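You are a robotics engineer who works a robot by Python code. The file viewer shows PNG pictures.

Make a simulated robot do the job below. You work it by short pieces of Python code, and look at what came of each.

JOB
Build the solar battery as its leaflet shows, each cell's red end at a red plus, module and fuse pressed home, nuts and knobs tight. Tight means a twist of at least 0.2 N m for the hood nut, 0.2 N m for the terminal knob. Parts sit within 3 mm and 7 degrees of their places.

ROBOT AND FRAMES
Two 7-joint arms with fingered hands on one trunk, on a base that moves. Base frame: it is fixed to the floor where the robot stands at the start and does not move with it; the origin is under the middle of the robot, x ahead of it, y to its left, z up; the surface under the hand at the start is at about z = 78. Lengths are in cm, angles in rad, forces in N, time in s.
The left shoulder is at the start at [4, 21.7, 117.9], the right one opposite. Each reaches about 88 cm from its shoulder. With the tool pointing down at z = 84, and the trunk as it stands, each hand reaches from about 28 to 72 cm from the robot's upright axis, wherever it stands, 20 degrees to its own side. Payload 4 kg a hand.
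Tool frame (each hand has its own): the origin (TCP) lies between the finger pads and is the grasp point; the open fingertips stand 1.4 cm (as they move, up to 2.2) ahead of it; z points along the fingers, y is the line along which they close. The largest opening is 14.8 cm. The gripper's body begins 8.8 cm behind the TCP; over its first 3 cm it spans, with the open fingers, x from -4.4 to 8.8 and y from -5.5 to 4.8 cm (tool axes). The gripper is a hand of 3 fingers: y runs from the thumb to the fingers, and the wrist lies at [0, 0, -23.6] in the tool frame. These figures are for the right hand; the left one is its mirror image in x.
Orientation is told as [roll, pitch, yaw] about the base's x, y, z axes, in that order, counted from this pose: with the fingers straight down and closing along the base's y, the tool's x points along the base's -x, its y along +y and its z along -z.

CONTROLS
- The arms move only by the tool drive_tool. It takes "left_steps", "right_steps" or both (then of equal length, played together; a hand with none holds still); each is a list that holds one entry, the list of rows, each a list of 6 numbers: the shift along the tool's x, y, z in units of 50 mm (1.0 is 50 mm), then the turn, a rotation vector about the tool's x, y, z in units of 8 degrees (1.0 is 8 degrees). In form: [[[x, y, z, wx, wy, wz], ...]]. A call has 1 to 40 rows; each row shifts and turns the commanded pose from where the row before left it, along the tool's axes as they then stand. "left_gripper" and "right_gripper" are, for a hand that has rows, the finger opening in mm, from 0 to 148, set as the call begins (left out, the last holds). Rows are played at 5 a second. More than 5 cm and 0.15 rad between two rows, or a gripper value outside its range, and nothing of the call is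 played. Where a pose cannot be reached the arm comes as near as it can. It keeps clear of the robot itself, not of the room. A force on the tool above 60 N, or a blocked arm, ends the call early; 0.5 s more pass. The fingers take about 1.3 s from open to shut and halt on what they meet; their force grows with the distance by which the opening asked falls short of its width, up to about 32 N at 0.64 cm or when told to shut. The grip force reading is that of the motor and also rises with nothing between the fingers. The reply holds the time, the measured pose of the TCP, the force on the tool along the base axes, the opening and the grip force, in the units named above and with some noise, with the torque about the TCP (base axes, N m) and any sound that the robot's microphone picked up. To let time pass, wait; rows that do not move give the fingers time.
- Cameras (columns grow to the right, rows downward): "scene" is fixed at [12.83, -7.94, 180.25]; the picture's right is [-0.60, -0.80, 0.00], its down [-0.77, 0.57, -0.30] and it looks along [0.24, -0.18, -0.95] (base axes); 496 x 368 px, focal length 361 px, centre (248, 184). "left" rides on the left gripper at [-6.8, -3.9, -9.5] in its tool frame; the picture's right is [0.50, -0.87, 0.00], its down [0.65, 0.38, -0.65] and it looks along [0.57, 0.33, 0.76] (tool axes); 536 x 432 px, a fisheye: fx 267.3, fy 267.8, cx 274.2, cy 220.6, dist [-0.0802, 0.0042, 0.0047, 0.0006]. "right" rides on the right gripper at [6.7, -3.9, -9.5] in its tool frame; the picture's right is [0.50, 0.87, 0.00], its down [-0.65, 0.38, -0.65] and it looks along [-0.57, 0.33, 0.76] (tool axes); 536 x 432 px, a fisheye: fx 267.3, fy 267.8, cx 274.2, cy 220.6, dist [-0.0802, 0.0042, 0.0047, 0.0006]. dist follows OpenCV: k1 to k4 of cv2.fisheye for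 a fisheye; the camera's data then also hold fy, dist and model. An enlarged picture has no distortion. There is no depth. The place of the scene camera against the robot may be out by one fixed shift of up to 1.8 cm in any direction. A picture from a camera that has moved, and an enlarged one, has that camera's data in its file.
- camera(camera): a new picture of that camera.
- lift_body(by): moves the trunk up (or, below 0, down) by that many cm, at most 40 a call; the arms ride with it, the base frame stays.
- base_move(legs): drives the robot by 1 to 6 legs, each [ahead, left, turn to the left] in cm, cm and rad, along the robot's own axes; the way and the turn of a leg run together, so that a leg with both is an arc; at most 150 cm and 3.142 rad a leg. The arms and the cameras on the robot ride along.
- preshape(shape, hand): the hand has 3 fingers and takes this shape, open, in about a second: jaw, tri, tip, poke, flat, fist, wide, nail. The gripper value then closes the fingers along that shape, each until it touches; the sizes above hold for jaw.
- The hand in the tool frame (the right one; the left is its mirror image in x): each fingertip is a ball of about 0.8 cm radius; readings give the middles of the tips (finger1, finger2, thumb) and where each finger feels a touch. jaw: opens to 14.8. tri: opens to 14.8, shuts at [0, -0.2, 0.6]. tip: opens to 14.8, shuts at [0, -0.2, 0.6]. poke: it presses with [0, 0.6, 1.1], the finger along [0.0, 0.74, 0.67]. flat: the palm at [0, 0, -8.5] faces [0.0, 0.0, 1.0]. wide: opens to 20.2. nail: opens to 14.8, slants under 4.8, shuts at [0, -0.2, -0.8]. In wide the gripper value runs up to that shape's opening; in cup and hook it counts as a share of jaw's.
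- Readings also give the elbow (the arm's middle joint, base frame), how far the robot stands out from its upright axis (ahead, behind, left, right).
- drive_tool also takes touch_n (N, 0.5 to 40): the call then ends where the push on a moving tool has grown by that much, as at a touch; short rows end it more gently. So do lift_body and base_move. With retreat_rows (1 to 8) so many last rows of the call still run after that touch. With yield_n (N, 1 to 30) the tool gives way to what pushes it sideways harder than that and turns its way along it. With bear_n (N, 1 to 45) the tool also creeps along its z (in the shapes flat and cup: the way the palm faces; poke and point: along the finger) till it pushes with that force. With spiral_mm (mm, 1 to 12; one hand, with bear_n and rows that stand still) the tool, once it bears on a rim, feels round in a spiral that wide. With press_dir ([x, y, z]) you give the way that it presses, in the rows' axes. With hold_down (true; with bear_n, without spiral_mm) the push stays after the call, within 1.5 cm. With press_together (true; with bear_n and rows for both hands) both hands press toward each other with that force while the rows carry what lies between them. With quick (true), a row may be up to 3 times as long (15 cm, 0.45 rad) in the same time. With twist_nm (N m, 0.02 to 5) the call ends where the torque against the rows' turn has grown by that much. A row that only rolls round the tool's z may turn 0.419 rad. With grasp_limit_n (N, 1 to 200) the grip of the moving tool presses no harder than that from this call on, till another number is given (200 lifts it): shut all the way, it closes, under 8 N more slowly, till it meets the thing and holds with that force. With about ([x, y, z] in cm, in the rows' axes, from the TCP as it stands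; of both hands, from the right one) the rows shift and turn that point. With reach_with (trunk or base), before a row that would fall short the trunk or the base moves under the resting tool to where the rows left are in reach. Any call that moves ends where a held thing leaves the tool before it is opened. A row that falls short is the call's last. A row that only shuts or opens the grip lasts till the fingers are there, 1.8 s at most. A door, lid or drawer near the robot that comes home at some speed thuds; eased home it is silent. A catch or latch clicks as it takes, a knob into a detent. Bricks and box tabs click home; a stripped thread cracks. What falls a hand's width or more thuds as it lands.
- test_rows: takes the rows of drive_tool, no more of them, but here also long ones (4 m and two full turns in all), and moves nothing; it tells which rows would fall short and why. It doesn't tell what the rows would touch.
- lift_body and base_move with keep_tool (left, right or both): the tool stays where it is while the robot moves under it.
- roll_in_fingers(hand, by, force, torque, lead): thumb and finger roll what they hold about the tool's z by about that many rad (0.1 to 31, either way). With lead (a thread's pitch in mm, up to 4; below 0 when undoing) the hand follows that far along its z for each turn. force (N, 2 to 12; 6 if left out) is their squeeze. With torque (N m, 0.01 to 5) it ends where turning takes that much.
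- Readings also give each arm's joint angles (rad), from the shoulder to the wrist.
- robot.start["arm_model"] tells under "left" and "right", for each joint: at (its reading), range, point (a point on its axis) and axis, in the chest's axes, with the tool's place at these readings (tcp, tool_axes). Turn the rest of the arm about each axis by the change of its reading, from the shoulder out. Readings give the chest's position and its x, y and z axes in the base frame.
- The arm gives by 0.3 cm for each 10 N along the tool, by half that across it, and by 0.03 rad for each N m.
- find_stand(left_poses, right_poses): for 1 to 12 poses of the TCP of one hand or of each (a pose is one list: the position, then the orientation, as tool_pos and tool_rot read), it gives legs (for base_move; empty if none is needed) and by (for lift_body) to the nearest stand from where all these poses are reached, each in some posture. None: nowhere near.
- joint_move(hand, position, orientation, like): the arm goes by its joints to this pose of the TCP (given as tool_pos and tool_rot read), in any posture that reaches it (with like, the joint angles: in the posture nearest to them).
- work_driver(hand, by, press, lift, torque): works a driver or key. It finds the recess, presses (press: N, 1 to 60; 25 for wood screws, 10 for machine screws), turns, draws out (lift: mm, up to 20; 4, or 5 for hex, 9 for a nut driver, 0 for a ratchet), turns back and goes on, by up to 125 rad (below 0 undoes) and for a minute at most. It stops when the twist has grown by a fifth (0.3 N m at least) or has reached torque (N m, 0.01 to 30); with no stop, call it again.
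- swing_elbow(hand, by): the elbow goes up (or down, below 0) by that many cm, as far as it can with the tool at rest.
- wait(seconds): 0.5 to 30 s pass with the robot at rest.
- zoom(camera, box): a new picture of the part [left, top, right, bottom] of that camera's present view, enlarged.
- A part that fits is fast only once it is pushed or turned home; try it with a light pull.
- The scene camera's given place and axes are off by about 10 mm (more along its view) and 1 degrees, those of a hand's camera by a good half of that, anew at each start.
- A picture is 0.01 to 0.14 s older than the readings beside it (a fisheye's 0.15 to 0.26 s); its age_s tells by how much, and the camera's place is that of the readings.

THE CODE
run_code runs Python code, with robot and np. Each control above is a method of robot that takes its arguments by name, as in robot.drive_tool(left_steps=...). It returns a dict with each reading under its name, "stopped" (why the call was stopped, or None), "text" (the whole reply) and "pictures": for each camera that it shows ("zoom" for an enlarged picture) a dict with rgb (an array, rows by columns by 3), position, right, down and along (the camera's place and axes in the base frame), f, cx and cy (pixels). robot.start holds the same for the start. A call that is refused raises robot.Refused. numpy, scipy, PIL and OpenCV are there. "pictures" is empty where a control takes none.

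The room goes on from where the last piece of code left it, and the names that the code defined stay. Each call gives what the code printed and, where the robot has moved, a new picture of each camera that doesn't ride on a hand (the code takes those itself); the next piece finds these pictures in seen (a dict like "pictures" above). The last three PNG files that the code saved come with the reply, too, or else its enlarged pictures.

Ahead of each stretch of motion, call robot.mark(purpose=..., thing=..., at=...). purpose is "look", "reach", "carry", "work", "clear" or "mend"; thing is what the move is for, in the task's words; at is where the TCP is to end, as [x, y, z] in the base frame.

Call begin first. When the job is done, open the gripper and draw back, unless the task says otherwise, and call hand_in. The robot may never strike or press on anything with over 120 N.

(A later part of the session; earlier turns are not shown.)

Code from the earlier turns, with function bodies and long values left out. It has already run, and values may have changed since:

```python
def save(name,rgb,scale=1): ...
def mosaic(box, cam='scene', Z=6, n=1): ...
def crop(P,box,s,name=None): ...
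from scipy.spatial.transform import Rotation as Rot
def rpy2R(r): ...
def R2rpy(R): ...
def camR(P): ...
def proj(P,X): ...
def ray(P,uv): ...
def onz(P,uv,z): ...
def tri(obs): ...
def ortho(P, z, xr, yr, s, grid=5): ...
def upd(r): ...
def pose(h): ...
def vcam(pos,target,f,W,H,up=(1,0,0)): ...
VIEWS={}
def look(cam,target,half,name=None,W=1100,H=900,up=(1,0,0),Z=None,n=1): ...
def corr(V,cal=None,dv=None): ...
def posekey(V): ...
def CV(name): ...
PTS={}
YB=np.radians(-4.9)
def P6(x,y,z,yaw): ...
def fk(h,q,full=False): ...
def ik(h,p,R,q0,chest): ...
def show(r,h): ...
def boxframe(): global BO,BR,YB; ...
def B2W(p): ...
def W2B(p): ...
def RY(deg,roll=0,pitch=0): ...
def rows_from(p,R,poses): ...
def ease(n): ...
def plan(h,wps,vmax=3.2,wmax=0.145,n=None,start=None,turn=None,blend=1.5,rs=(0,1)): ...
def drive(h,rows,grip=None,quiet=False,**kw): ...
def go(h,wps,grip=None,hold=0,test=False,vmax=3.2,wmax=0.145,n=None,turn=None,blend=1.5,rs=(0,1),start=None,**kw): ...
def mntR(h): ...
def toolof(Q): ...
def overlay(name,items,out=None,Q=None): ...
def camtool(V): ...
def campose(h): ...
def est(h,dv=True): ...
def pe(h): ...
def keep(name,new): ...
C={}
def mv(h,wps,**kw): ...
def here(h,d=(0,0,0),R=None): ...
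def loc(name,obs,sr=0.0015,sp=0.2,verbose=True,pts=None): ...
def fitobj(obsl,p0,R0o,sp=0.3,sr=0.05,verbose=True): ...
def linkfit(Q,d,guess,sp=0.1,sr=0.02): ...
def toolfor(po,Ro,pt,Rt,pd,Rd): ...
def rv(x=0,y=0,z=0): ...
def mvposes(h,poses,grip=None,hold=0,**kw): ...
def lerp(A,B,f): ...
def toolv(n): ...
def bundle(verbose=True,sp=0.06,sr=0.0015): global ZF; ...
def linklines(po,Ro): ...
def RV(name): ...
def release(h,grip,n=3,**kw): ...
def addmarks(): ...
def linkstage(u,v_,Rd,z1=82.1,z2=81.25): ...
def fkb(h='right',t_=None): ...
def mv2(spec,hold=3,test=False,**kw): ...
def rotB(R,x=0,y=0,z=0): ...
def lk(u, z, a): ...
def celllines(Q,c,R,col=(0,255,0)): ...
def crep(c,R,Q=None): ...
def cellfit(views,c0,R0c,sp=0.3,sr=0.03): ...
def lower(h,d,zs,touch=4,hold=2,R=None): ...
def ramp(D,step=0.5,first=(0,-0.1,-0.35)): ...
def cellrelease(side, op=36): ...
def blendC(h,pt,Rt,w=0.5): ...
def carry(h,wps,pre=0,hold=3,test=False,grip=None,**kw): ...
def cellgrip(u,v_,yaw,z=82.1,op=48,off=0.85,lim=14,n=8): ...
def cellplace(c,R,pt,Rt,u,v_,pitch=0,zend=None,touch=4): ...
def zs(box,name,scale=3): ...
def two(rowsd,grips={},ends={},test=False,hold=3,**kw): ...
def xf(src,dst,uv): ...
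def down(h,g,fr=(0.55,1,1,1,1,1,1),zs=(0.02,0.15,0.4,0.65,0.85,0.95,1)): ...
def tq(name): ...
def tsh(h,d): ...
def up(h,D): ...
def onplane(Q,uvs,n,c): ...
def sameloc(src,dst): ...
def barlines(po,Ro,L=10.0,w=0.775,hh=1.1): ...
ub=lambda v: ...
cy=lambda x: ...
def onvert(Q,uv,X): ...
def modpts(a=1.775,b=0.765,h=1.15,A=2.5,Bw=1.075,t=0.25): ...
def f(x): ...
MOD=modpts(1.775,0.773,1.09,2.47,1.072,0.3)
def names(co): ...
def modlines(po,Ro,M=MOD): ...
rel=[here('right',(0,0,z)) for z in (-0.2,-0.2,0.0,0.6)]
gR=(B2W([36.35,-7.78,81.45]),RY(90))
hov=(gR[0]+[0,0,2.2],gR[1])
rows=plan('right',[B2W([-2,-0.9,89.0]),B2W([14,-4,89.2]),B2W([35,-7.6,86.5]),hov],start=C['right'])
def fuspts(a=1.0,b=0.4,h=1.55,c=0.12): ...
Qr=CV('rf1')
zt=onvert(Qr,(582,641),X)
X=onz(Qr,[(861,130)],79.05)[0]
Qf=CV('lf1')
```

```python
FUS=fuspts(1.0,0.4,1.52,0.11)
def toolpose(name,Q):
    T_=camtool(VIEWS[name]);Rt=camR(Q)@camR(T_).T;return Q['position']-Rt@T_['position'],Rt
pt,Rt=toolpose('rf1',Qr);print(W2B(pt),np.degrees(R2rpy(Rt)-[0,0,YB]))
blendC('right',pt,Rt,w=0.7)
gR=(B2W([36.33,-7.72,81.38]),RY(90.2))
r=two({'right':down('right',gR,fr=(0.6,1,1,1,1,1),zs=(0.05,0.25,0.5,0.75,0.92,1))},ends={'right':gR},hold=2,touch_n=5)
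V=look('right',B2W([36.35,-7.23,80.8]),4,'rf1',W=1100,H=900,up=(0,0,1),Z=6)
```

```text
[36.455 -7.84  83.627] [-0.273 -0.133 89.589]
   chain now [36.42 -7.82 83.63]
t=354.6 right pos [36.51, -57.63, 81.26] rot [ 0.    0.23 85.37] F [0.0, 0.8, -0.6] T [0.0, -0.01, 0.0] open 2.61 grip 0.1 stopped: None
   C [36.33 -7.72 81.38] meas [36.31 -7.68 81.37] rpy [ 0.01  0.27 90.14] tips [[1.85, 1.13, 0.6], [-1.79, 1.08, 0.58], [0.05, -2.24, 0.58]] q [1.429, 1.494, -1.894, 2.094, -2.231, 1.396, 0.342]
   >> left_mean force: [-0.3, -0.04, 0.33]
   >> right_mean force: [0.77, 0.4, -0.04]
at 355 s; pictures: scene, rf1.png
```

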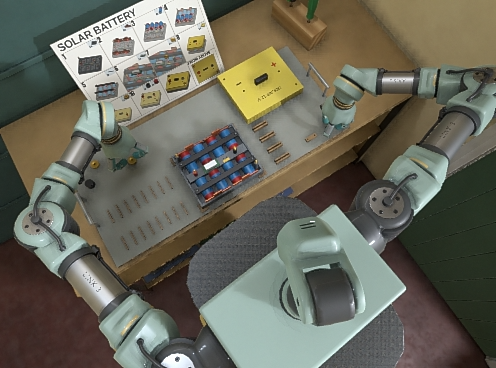

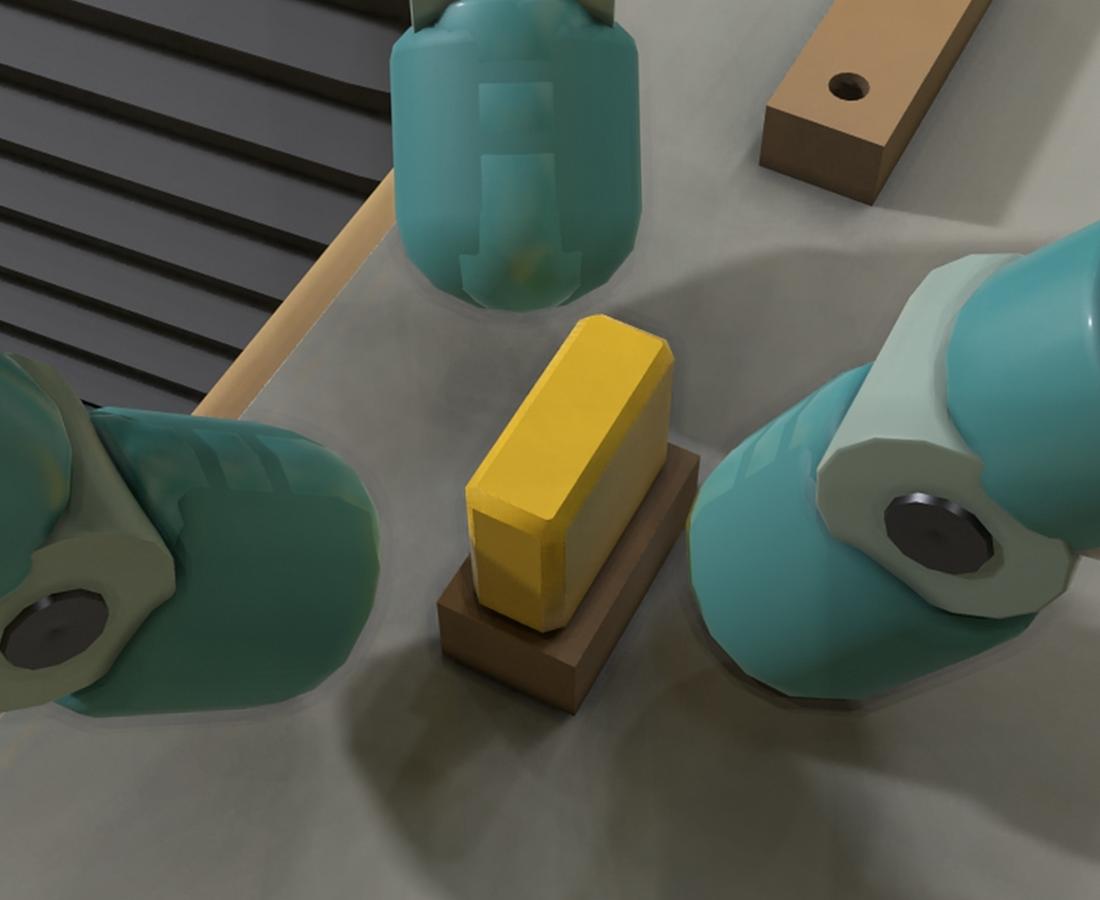

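```python
RT=np.diag([1.,-1,-1])
T_=camtool(VIEWS['rf1'])
o={'tNL':(600,316),'tFL':(666,341),'tFR':(552,521),'tNR':(479,490),'XFR':(541,623),'YFR':(567,622),'XNR':(478,603),'YFL':(667,456),'yFL':(675,358)}
pf,Rf=fitobj([(T_,FUS[k],uv) for k,uv in o.items()],np.array([0,-0.5,0.05]),RT,sp=0.15,sr=0.02);print(pf,np.degrees(Rot.from_matrix(Rf@RT.T).as_rotvec()))
d=np.clip([pf[0],pf[1]+0.5,0],-0.3,0.3);print(d)
r=mvposes('right',[tsh('right',d)]*7,grip=0,grasp_limit_n=10)
V=look('right',B2W([36.35,-7.23,80.8]),4,'rf2',W=1100,H=900,up=(0,0,1),Z=6)
```

```text
fit res [-3.8 -1.4 -1.2  2.5 -0.1 -0.2  0.7 -2.4  3.7  6.9 -2.8  2.7  0.5 -4.8  0.3 -0.9  2.1 -0. ] sd [0.035 0.019 0.054 0.401 0.405 0.339]
[-0.017 -0.466  0.319] [-1.101 -1.299  0.364]
[-0.017  0.034  0.   ]
t=356.6 right pos [36.54, -57.64, 81.29] rot [ 0.    0.23 85.37] F [0.5, 1.6, 0.7] T [-0.02, -0.01, -0.02] open 0.96 grip 10.1 stopped: None
   >> left_mean force: [-0.32, 0.07, 0.02]
   >> right_mean force: [0.7, 0.66, -0.1]
   >> right_touch: [[0.65, -0.16, 0.47], [-0.74, 0.07, 0.44], [0.04, -0.75, 0.59]]
   C [36.31 -7.75 81.38] meas [36.32 -7.65 81.4 ] rpy [-0.01  0.25 90.14] tips [[0.69, 0.53, 0.36], [-0.96, 0.59, 0.44], [-0.01, -1.24, 0.55]]
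at 357 s; pictures: scene, rf2.png
```

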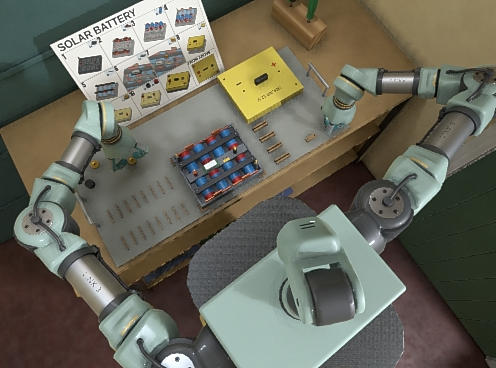

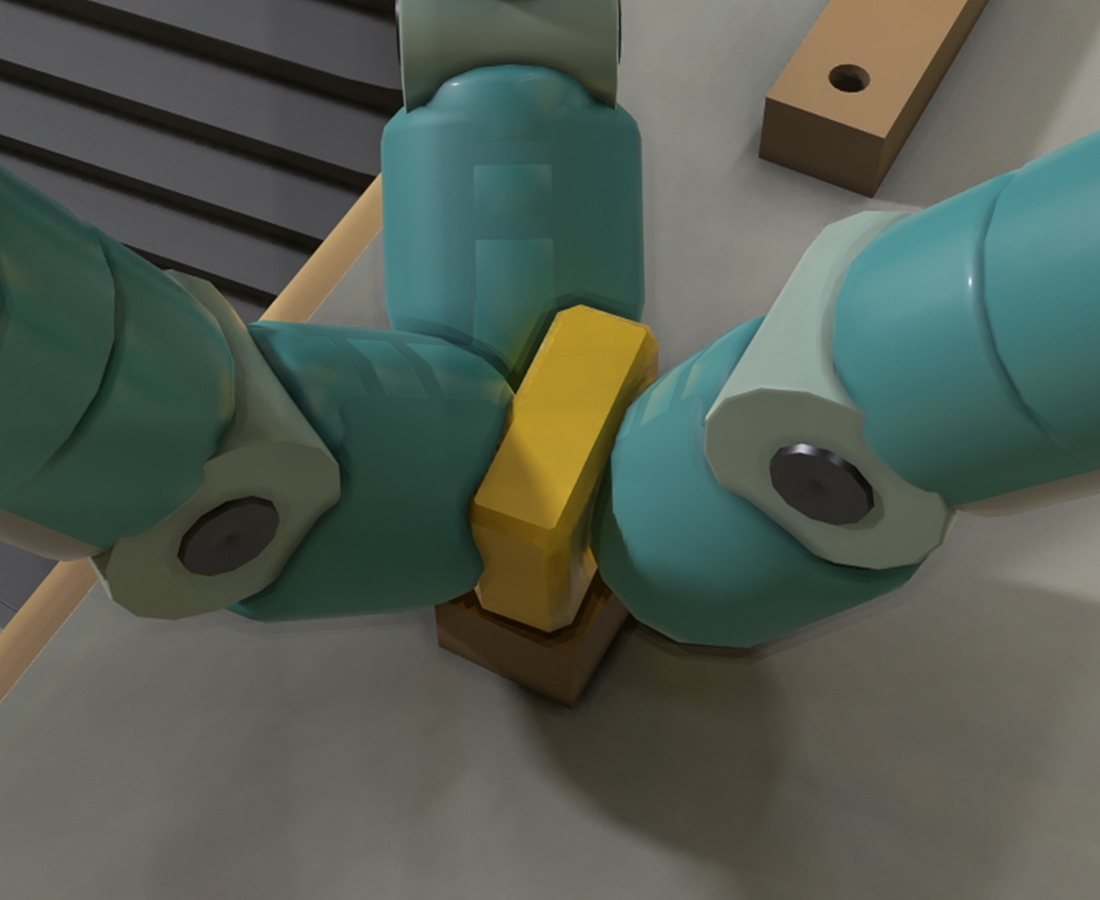

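```python
V=look('left',B2W([36.35,-7.23,80.8]),4,'lf1',W=800,H=600,up=(0,0,1),Z=6,n=3)
pts={'a':onz(Qr,[(581,683)],79.05)[0],'b':onz(Qr,[(445,627)],79.05)[0],'c':onz(Qr,[(861,130)],79.05)[0],'d':onz(Qr,[(742,90)],79.05)[0],'e':onz(Qr,[(833,11)],79.813)[0]}
Q1=loc('rf1',{'a':(574,715),'b':(442,652),'c':(873,206),'d':(759,163),'e':(848,87)},pts=pts)
for z in (81.2,81.33,81.45): print(z,np.round([W2B(x) for x in onz(Q1,[(600,316),(666,341),(552,521),(479,490)],z)],2).tolist())
for a_,b_ in [((592,290),(600,316)),((659,318),(666,341)),((556,507),(552,521)),((480,473),(479,490))]:
    X,e=tri([(Qr,a_),(Q1,b_)]);print(np.round(W2B(X),2),np.round(e,3))
```

```text
loc rf1 d [-0.062  0.103  0.023] [0.005 0.    0.006] res {'a': [0.4, -1.1], 'b': [-0.3, 1.2], 'c': [-0.5, -2.4], 'd': [-0.1, 0.7], 'e': [0.5, 1.2]} 
  tool box [36.22 -7.73 81.44] rpy [ 0.01  0.3  90.17]
81.2 [[35.36, -7.5, 81.2], [35.35, -6.95, 81.2], [37.16, -6.95, 81.2], [37.17, -7.52, 81.2]]
81.33 [[35.46, -7.45, 81.33], [35.44, -6.91, 81.33], [37.23, -6.91, 81.33], [37.24, -7.47, 81.33]]
81.45 [[35.55, -7.41, 81.45], [35.54, -6.88, 81.45], [37.3, -6.87, 81.45], [37.31, -7.43, 81.45]]
[35.34 -7.51 81.17] [0.003 0.003]
[35.51 -6.89 81.41] [0.008 0.008]
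[37.12 -6.97 81.13] [0.003 0.003]
[36.9  -7.7  80.74] [0.001 0.001]
at 357 s; pictures: lf1.png
```

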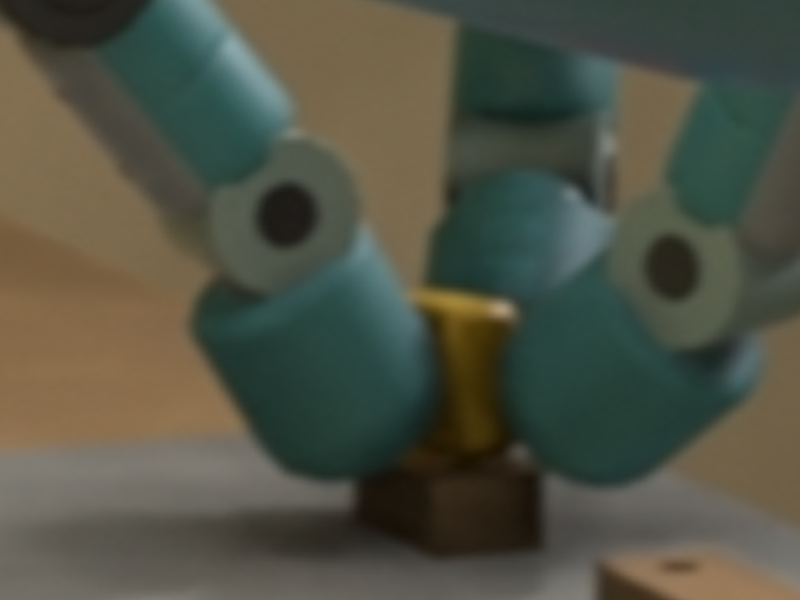

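```python
Rd=RY(90);pd=B2W([2.67,-0.42,85.5])
robot.mark(purpose='carry',thing='fuse',at=[float(x) for x in pd-[0,0,1.1]])
lift=[here('right',(0,0,z)) for z in (0.15,0.5,1.0,1.7)]
r=mvposes('right',lift,touch_n=8)
if not r['stopped']:
    rows=plan('right',[B2W([35.3,-7.5,86.5]),B2W([22,-4.8,89.6]),B2W([6,-1.0,89.6]),np.r_[pd[:2],88.2],(pd,Rd)],start=C['right'],vmax=2.6)
    r=two({'right':rows},ends={'right':(pd,Rd)},hold=3)
V=look('right',B2W([3,0,84]),4.5,'rf3',W=1300,H=1100,up=(0,0,1),Z=6)
V=look('left',B2W([2.7,0,83.5]),5,'ls1',W=1100,H=800,up=(0,0,1),Z=6,n=2)
V=look('scene',B2W([2.7,0,84]),6,'sm2',W=1100,H=800,n=2)
```

```text
t=358.0 right pos [36.42, -57.72, 83.04] rot [ 0.    0.23 85.37] F [-0.1, 0.1, -0.2] T [-0.02, 0.06, -0.03] open 1.06 grip 10.3 stopped: None
   >> right_touch: [[0.69, -0.24, 0.49], [-0.68, 0.07, 0.59], [0.1, -0.91, 0.62]]
   C [36.31 -7.75 83.08] meas [36.34 -7.86 83.08] rpy [-0.03  0.25 90.13] tips [[0.72, 0.39, 0.36], [-0.82, 0.51, 0.51], [-0.03, -1.46, 0.57]]
t=362.9 right pos [46.66, -24.65, 85.23] rot [-0.11  0.   85.37] F [0.2, 0.1, 0.3] T [0.04, 0.03, -0.01] open 1.03 grip 10.3 stopped: None
   C [ 2.67 -0.42 85.5 ] meas [ 2.61 -0.28 85.31] rpy [-0.13  0.01 90.15] tips [[0.72, 0.4, 0.45], [-0.82, 0.51, 0.51], [-0.03, -1.46, 0.57]] q [1.47, 0.574, -1.744, 2.033, -2.269, 1.686, 1.056]
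   >> left_mean force: [0.2, -0.09, 0.13]
   >> right_mean force: [0.01, -0.17, 0.16]
   >> right_touch: [[0.72, -0.22, 0.44], [-0.69, -0.02, 0.5], [0.14, -0.88, 0.58]]
at 363 s; pictures: scene, rf3.png, ls1.png, sm2.png
```

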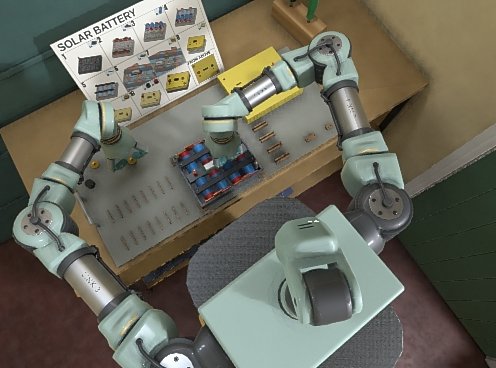

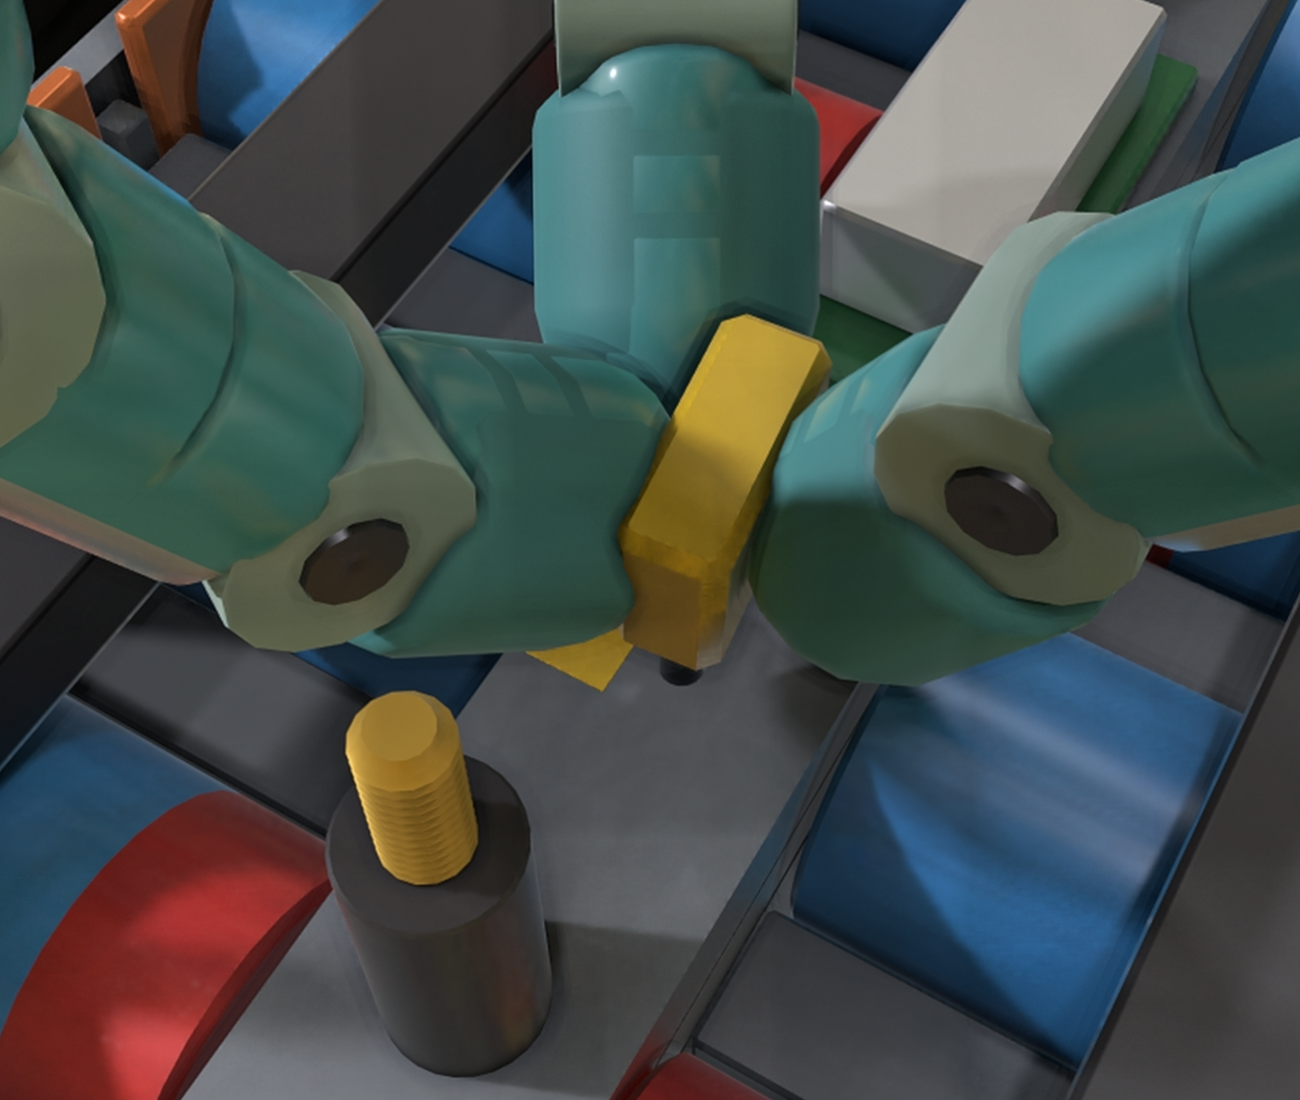

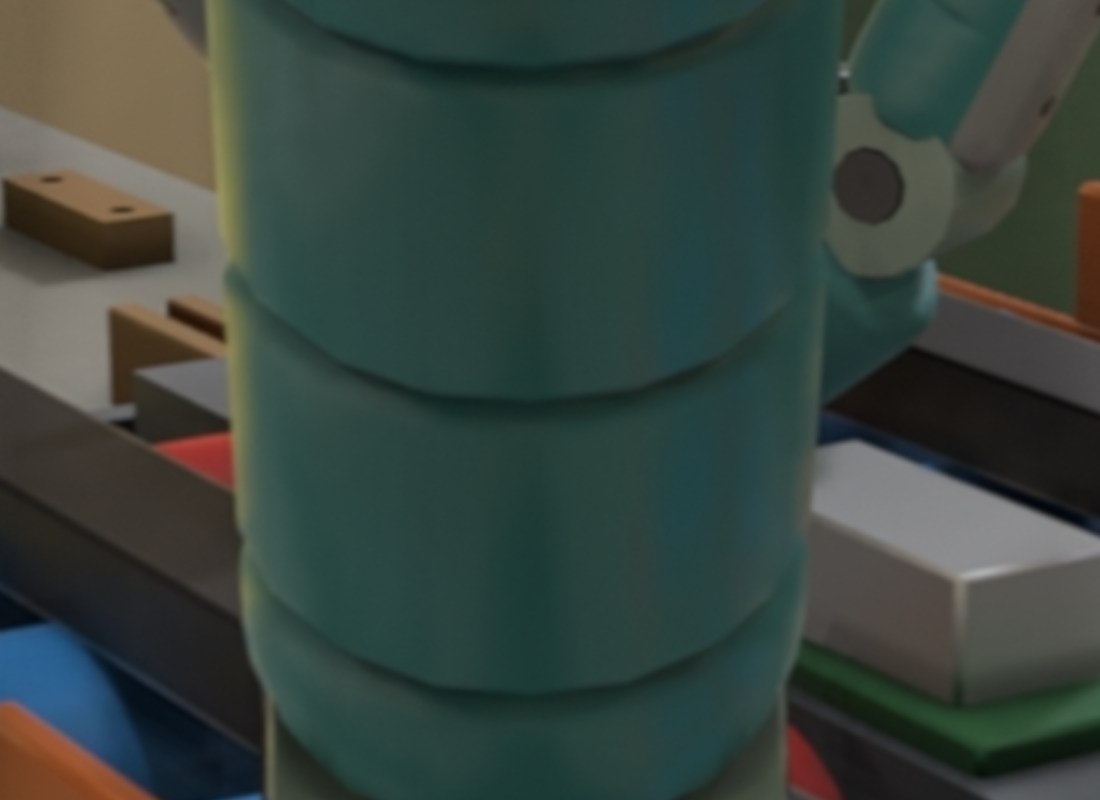

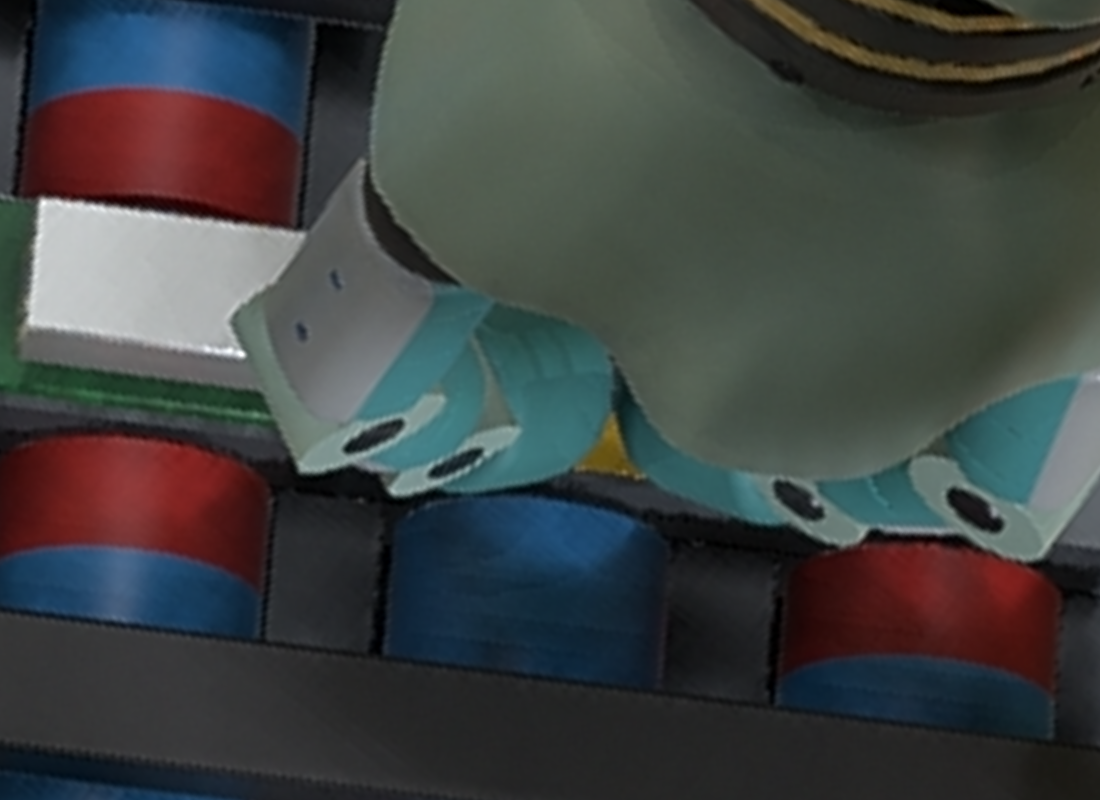

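```python
eL=(C['left'][0],RY(105))
robot.mark(purpose='look',thing='fuse',at=[float(x) for x in eL[0]])
r=two({'left':plan('left',[eL],start=C['left'])},grips={'left':40},ends={'left':eL},hold=3)
V=look('left',B2W([2.0,0,83.5]),4.5,'ls1',W=1200,H=900,up=(0,0,1),Z=6,n=3)
V=look('right',B2W([3,0,84]),4.5,'rf3',W=1300,H=1100,up=(0,0,1),Z=6)
```

```text
t=364.0 left pos [63.59, -2.33, 84.1] rot [  0.06  -0.34 100.55] F [0.4, 0.0, -0.9] T [0.04, 0.0, 0.0] open 3.84 grip 0.1 stopped: None
   C [-20.95  15.    84.  ] meas [-21.14  14.78  84.09] rpy [  0.06  -0.32 105.28] tips [[-2.42, 1.33, -0.83], [2.49, 1.3, -0.78], [0.09, -2.8, -0.88]] q [1.464, 0.302, -1.716, 1.192, -2.096, 1.639, 0.588]
   >> left_mean force: [-0.2, -0.02, 0.23]
   >> right_mean force: [-0.28, -0.29, 0.14]
   >> right_touch: [[0.66, -0.21, 0.5], [-0.77, -0.03, 0.52], [0.12, -0.99, 0.6]]
at 364 s; pictures: scene, ls1.png, rf3.png
```

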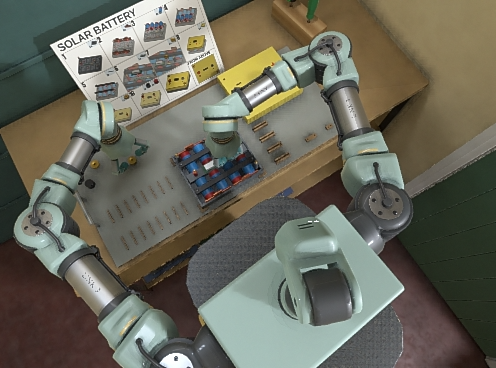

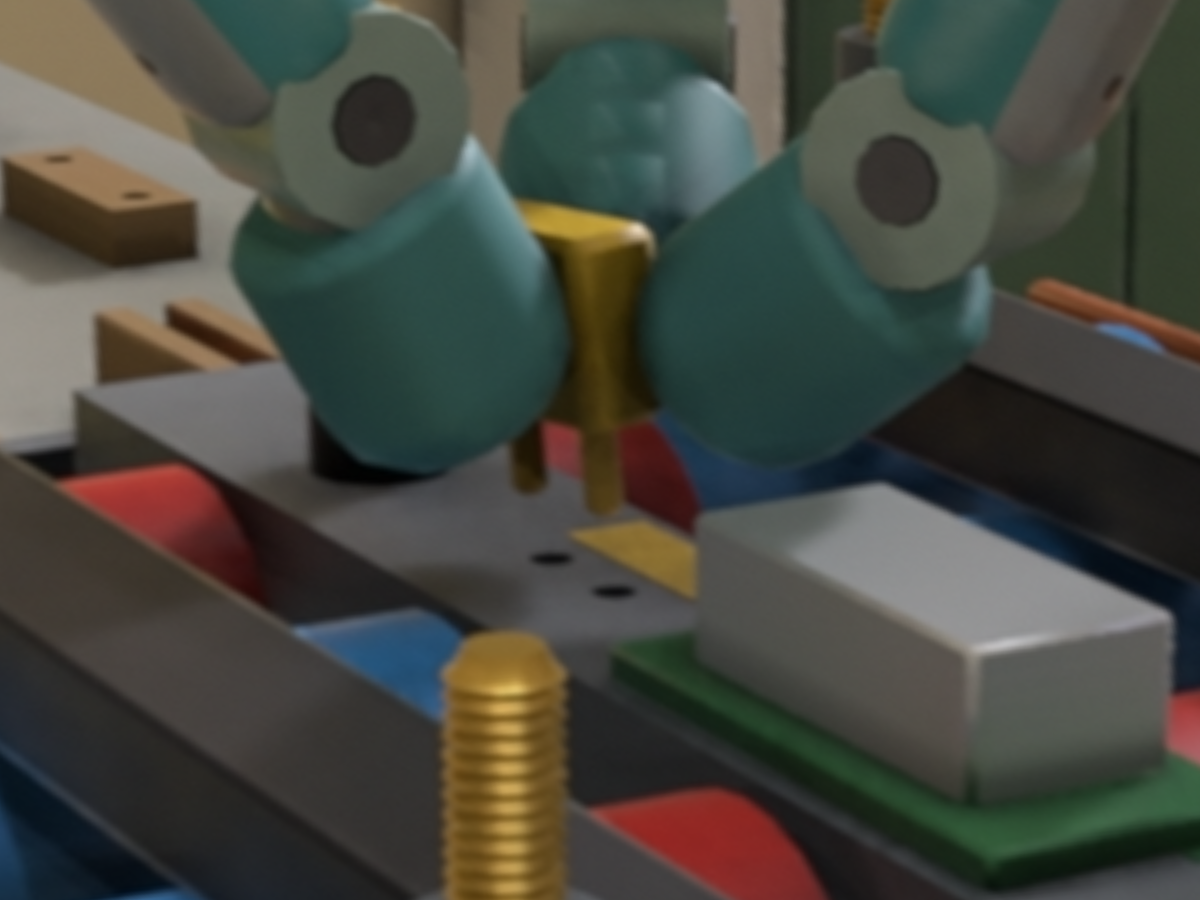

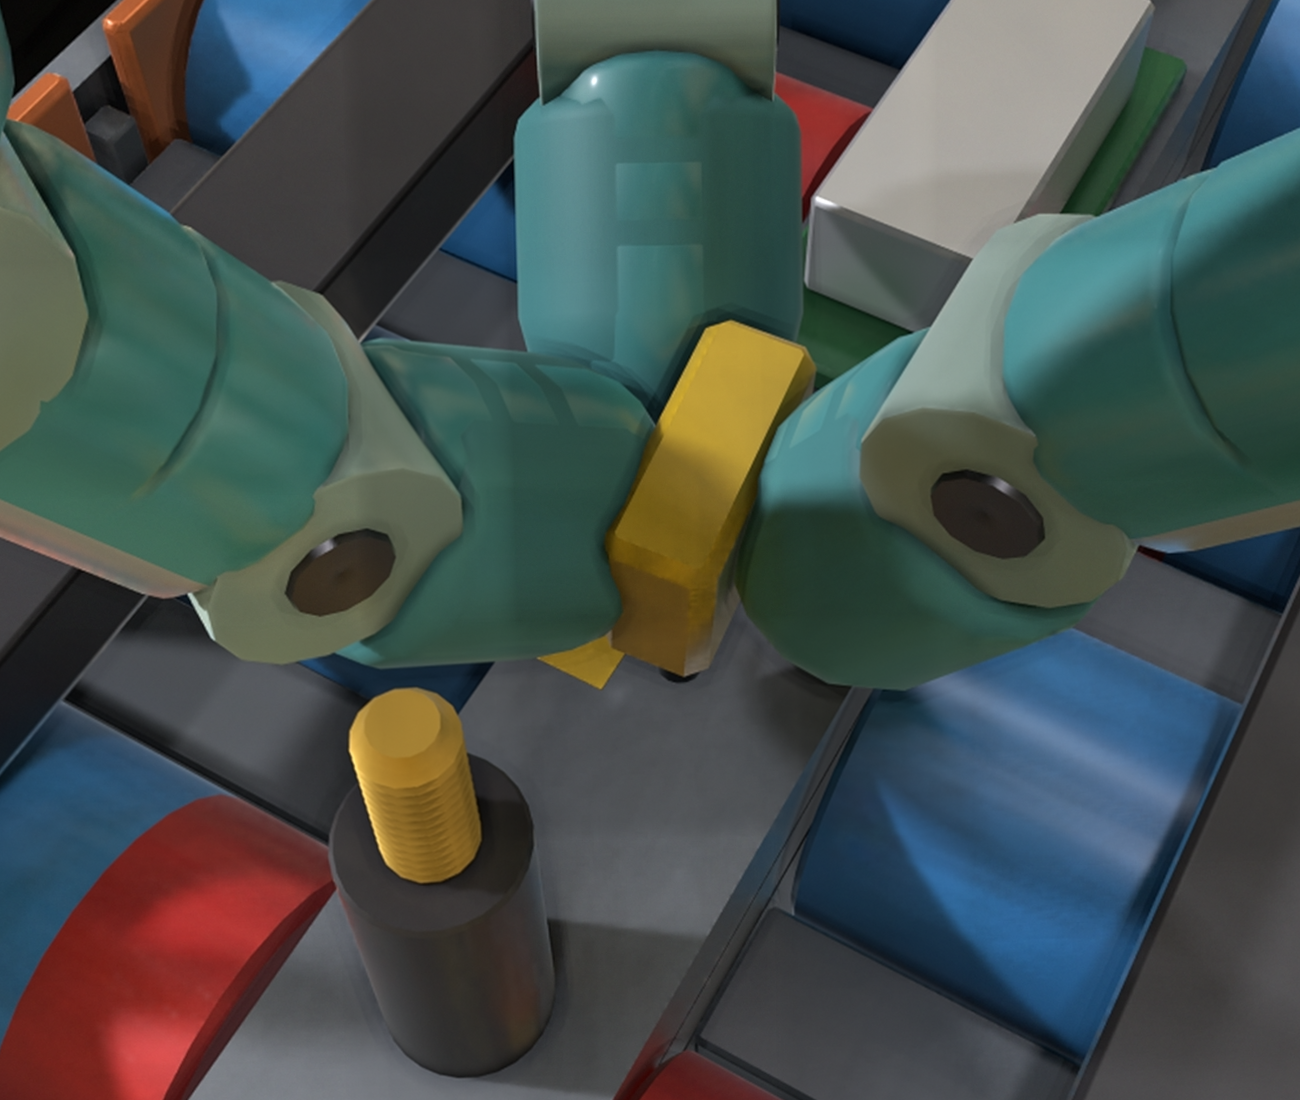

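```python
Qs=CV('sb8');print([np.round(W2B(x),2) for x in onz(Qs,[(358,166),(654,201),(646,323),(350,287)],84.02)],W2B(onz(Qs,[(965,370)],82.63)[0]),W2B(onz(Qs,[(961,426)],82.63)[0]),W2B(PTS['yNR']),W2B(onz(Qs,[(843.5,324)],82.63)[0]))
for k,v in MOD.items(): PTS['m'+k]=B2W([-2.19,0,84.02])+BR@v
PTS['yFR']=B2W([W2B(PTS['yNR'])[0],W2B(PTS['yFL'])[1],82.63])
Ql=loc('ls1',{'f1':(614,591),'f2':(551,558),'gFL':(503,646),'mtFL':(972,653),'mtNL':(1172,612),'mtNR':(884,482),'mtFR':(697,517),'yFR':(570,535),'yNR':(643,520)},sr=0.003)
Qr=loc('rf3',{'blk':(404,722),'yFR':(600,689),'mtNR':(811,202),'mpFL':(1187,58),'mbNR':(808,286)})
FUS['pinL']=np.array([-0.495,0,-1.52-0.68]);FUS['pinR']=np.array([0.495,0,-1.52-0.68])
oR={'tNL':(728,321),'tFL':(803,347),'tFR':(695,566),'tNR':(618,531),'XFR':(683,667),'YFR':(709,662),'XNR':(612,640),'yFL':(816,368)}
oL={'pinL':(605,509),'pinR':(529,488),'tFL':(584,238),'tNL':(641,226)}
po,Ro=fitobj([(Qr,FUS[k],uv) for k,uv in oR.items()]+[(Ql,FUS[k],uv) for k,uv in oL.items()],B2W([2.67,0,85.3]),rv(),sr=0.2)
print(W2B(po),np.degrees(Rot.from_matrix(BR.T@Ro).as_rotvec()),[np.round(W2B(po+Ro@FUS[k]),3) for k in('pinL','pinR')])
def fuslines(po,Ro):
    it=[('line',[po+Ro@FUS['t'+k] for k in('NL','FL','FR','NR','NL')])]
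    for u_,l_ in(('x','X'),('y','Y')):
        for k in('NL','FL','FR','NR'): it.append(('line',[po+Ro@FUS[u_+k],po+Ro@FUS[l_+k]]))
    return it+[('line',[po+Ro@(FUS[k]+[0,0,0.68]),po+Ro@FUS[k]],(255,0,255)) for k in('pinL','pinR')]
overlay('ls1',fuslines(po,Ro),out='o1',Q=Ql);overlay('rf3',fuslines(po,Ro)+[('pt',PTS['f1']),('pt',PTS['f2'])],out='o2',Q=Qr)
```

```text
[array([-3.91,  0.77, 84.02]), array([-0.38,  0.78, 84.02]), array([-0.36, -0.75, 84.02]), array([-3.88, -0.75, 84.02])] [ 3.7  -0.36 82.63] [ 3.696 -1.072 82.63 ] [ 3.698 -1.12  82.665] [ 2.193  0.036 82.63 ]
loc ls1 d [-0.148  0.005  0.148] [-0.043  0.084 -0.06 ] res {'f1': [1.6, 0.7], 'f2': [2.6, 1.6], 'gFL': [-0.1, 1.7], 'mtFL': [0.9, -3.5], 'mtNL': [-0.6, 1.1], 'mtNR': [-0.8, 1.9], 'mtFR': [-1.0, -2.7], 'yFR': [-4.9, 0.4], 'yNR': [1.7, -1.7]} 
  tool box [-21.16  14.65  84.25] rpy [  0.16  -0.28 105.21]
loc rf3 d [-0.132 -0.07   0.1  ] [0.004 0.021 0.034] res {'blk': [3.1, 1.8], 'yFR': [0.3, 1.7], 'mtNR': [1.3, -5.5], 'mpFL': [-0.3, 0.5], 'mbNR': [-3.8, 0.8]} 
  tool box [ 2.79 -0.46 85.43] rpy [-0.18 -0.02 90.18]
fit res [-4.4 -3.1  1.1  0.1  2.6 -2.5 -5.1 -0.7  3.8  6.  -1.1  3.6 -2.1  1.9  2.2 -5.9 -0.3  0.4  4.5  1.9 -7.   0.8  0.1 -0.8] sd [0.006 0.006 0.006 0.35  0.352 0.377]
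[ 3.019  0.132 85.389] [-2.689  4.325  5.402] [array([ 2.367, -0.024, 83.236]), array([ 3.35 ,  0.067, 83.159])]
at 364 s; pictures: o1.png, o2.png
```

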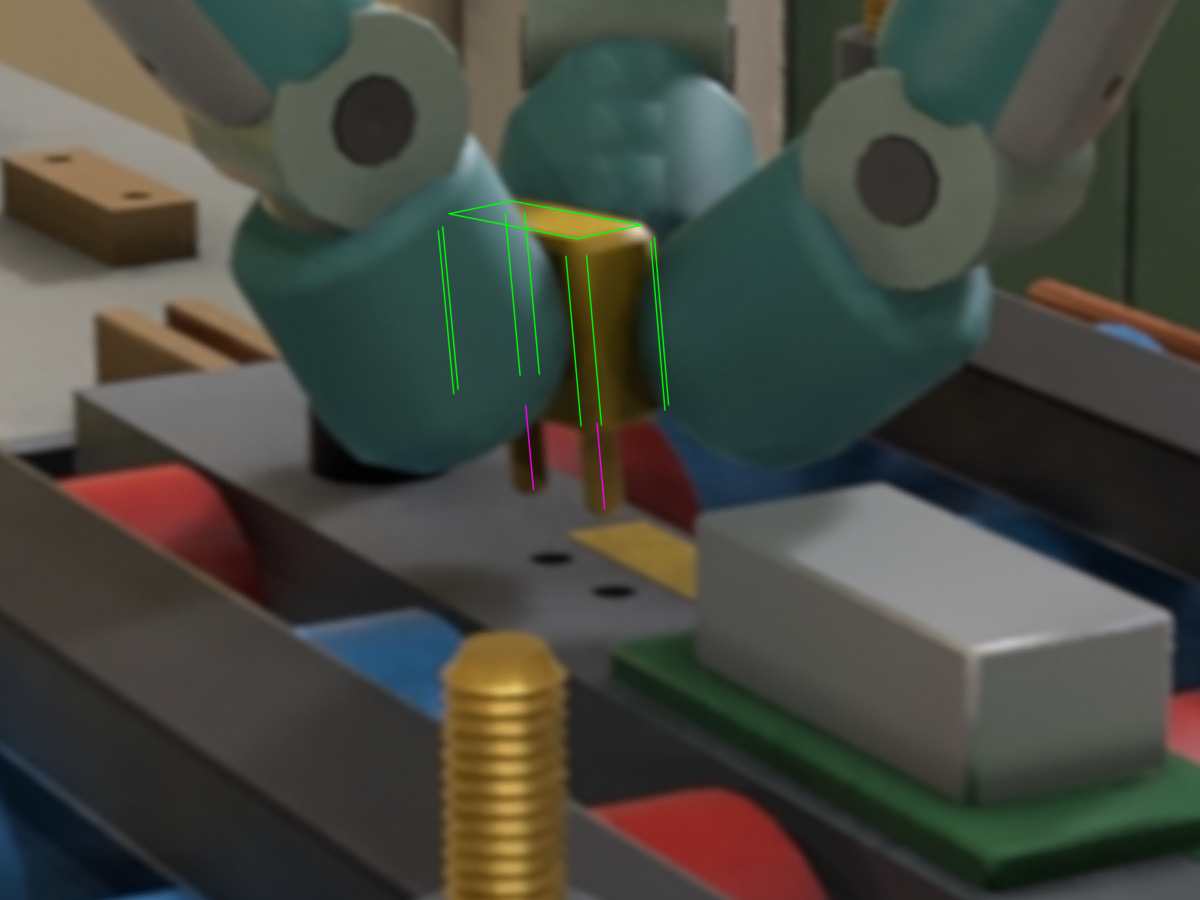

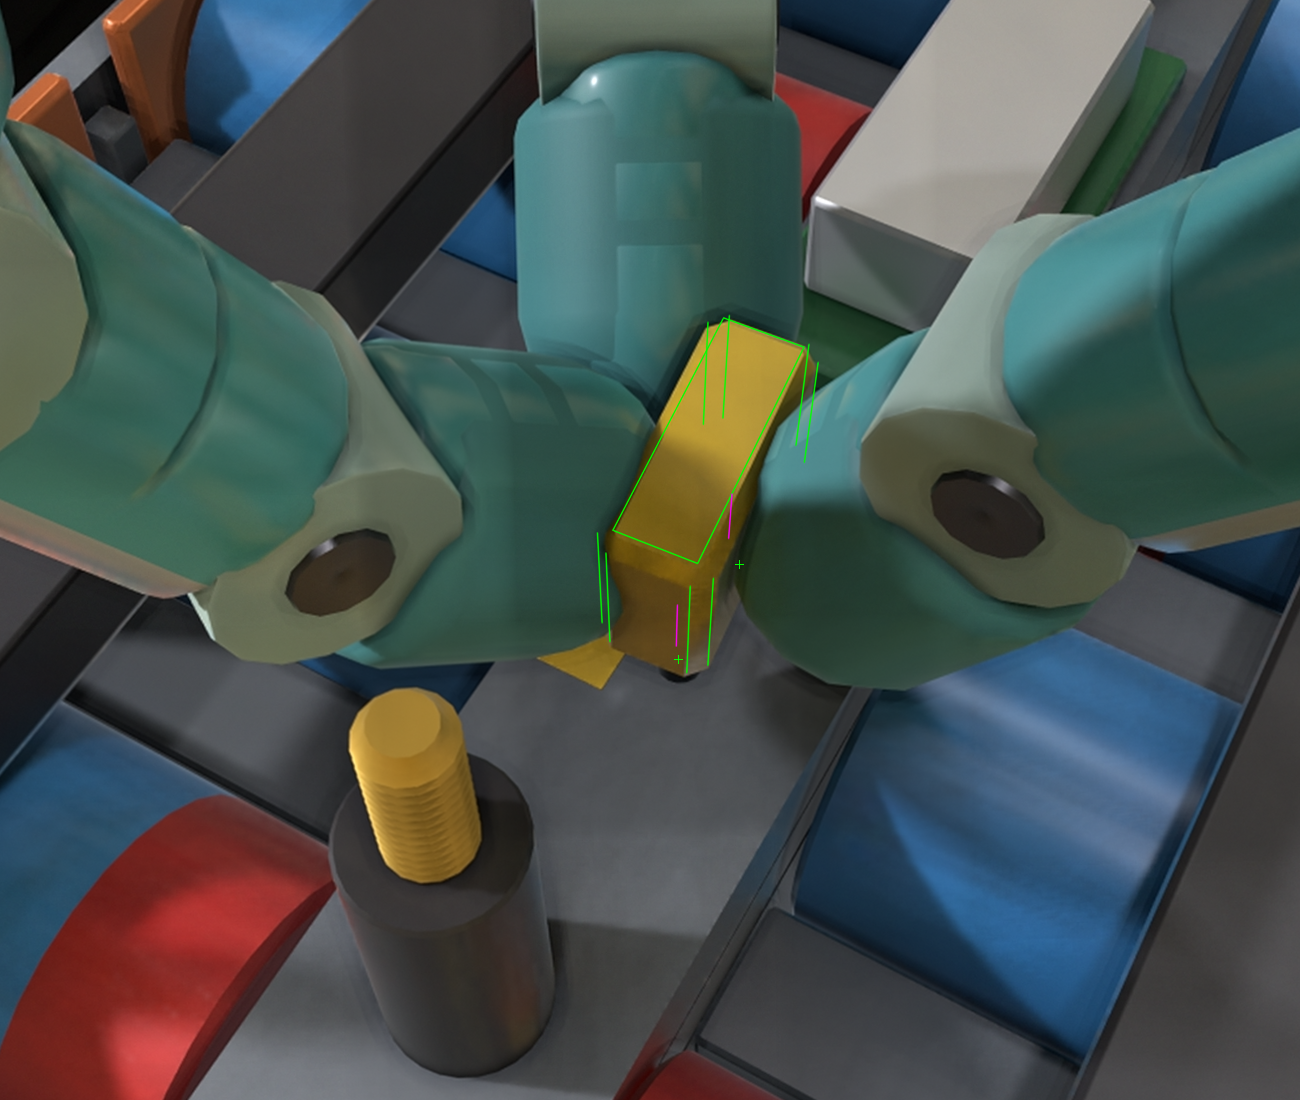

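```python
pt,Rt=Qr['toolpose']
pd,Rd=toolfor(po,Ro,pt,Rt,B2W([2.675,0,82.63+2.2+0.3]),rv())
dp=pd-pt;dR=Rd@Rt.T;print(BR.T@dp)
e=(C['right'][0]+dp,dR@C['right'][1])
robot.mark(purpose='carry',thing='fuse',at=[float(x) for x in e[0]-[0,0,0.7]])
r=mvposes('right',[lerp(C['right'],e,f_) for f_ in (0.25,0.6,0.88,1)],hold=3)
V=look('left',B2W([2.0,0,83.5]),4.5,'ls1',W=1200,H=900,up=(0,0,1),Z=6,n=3)
V=look('right',B2W([3,0,84]),4.5,'rf3',W=1300,H=1100,up=(0,0,1),Z=6)
```

```text
[-0.401 -0.109 -0.305]
t=365.5 right pos [46.5, -24.3, 84.97] rot [-3.15  4.35 79.7 ] F [-0.2, 0.2, -0.1] T [0.02, 0.01, 0.01] open 1.03 grip 9.9 stopped: None
   >> left_mean force: [0.28, 0.18, 0.01]
   >> right_mean force: [0.0, -0.18, -0.32]
   >> right_touch: [[0.66, -0.2, 0.42], [-0.7, 0.0, 0.5], [0.16, -0.95, 0.56]]
   C [ 2.27 -0.53 85.19] meas [ 2.33 -0.42 85.05] rpy [-3.15  4.44 84.46] tips [[0.72, 0.4, 0.45], [-0.82, 0.51, 0.51], [-0.03, -1.46, 0.57]]
at 366 s; pictures: scene, ls1.png, rf3.png
```

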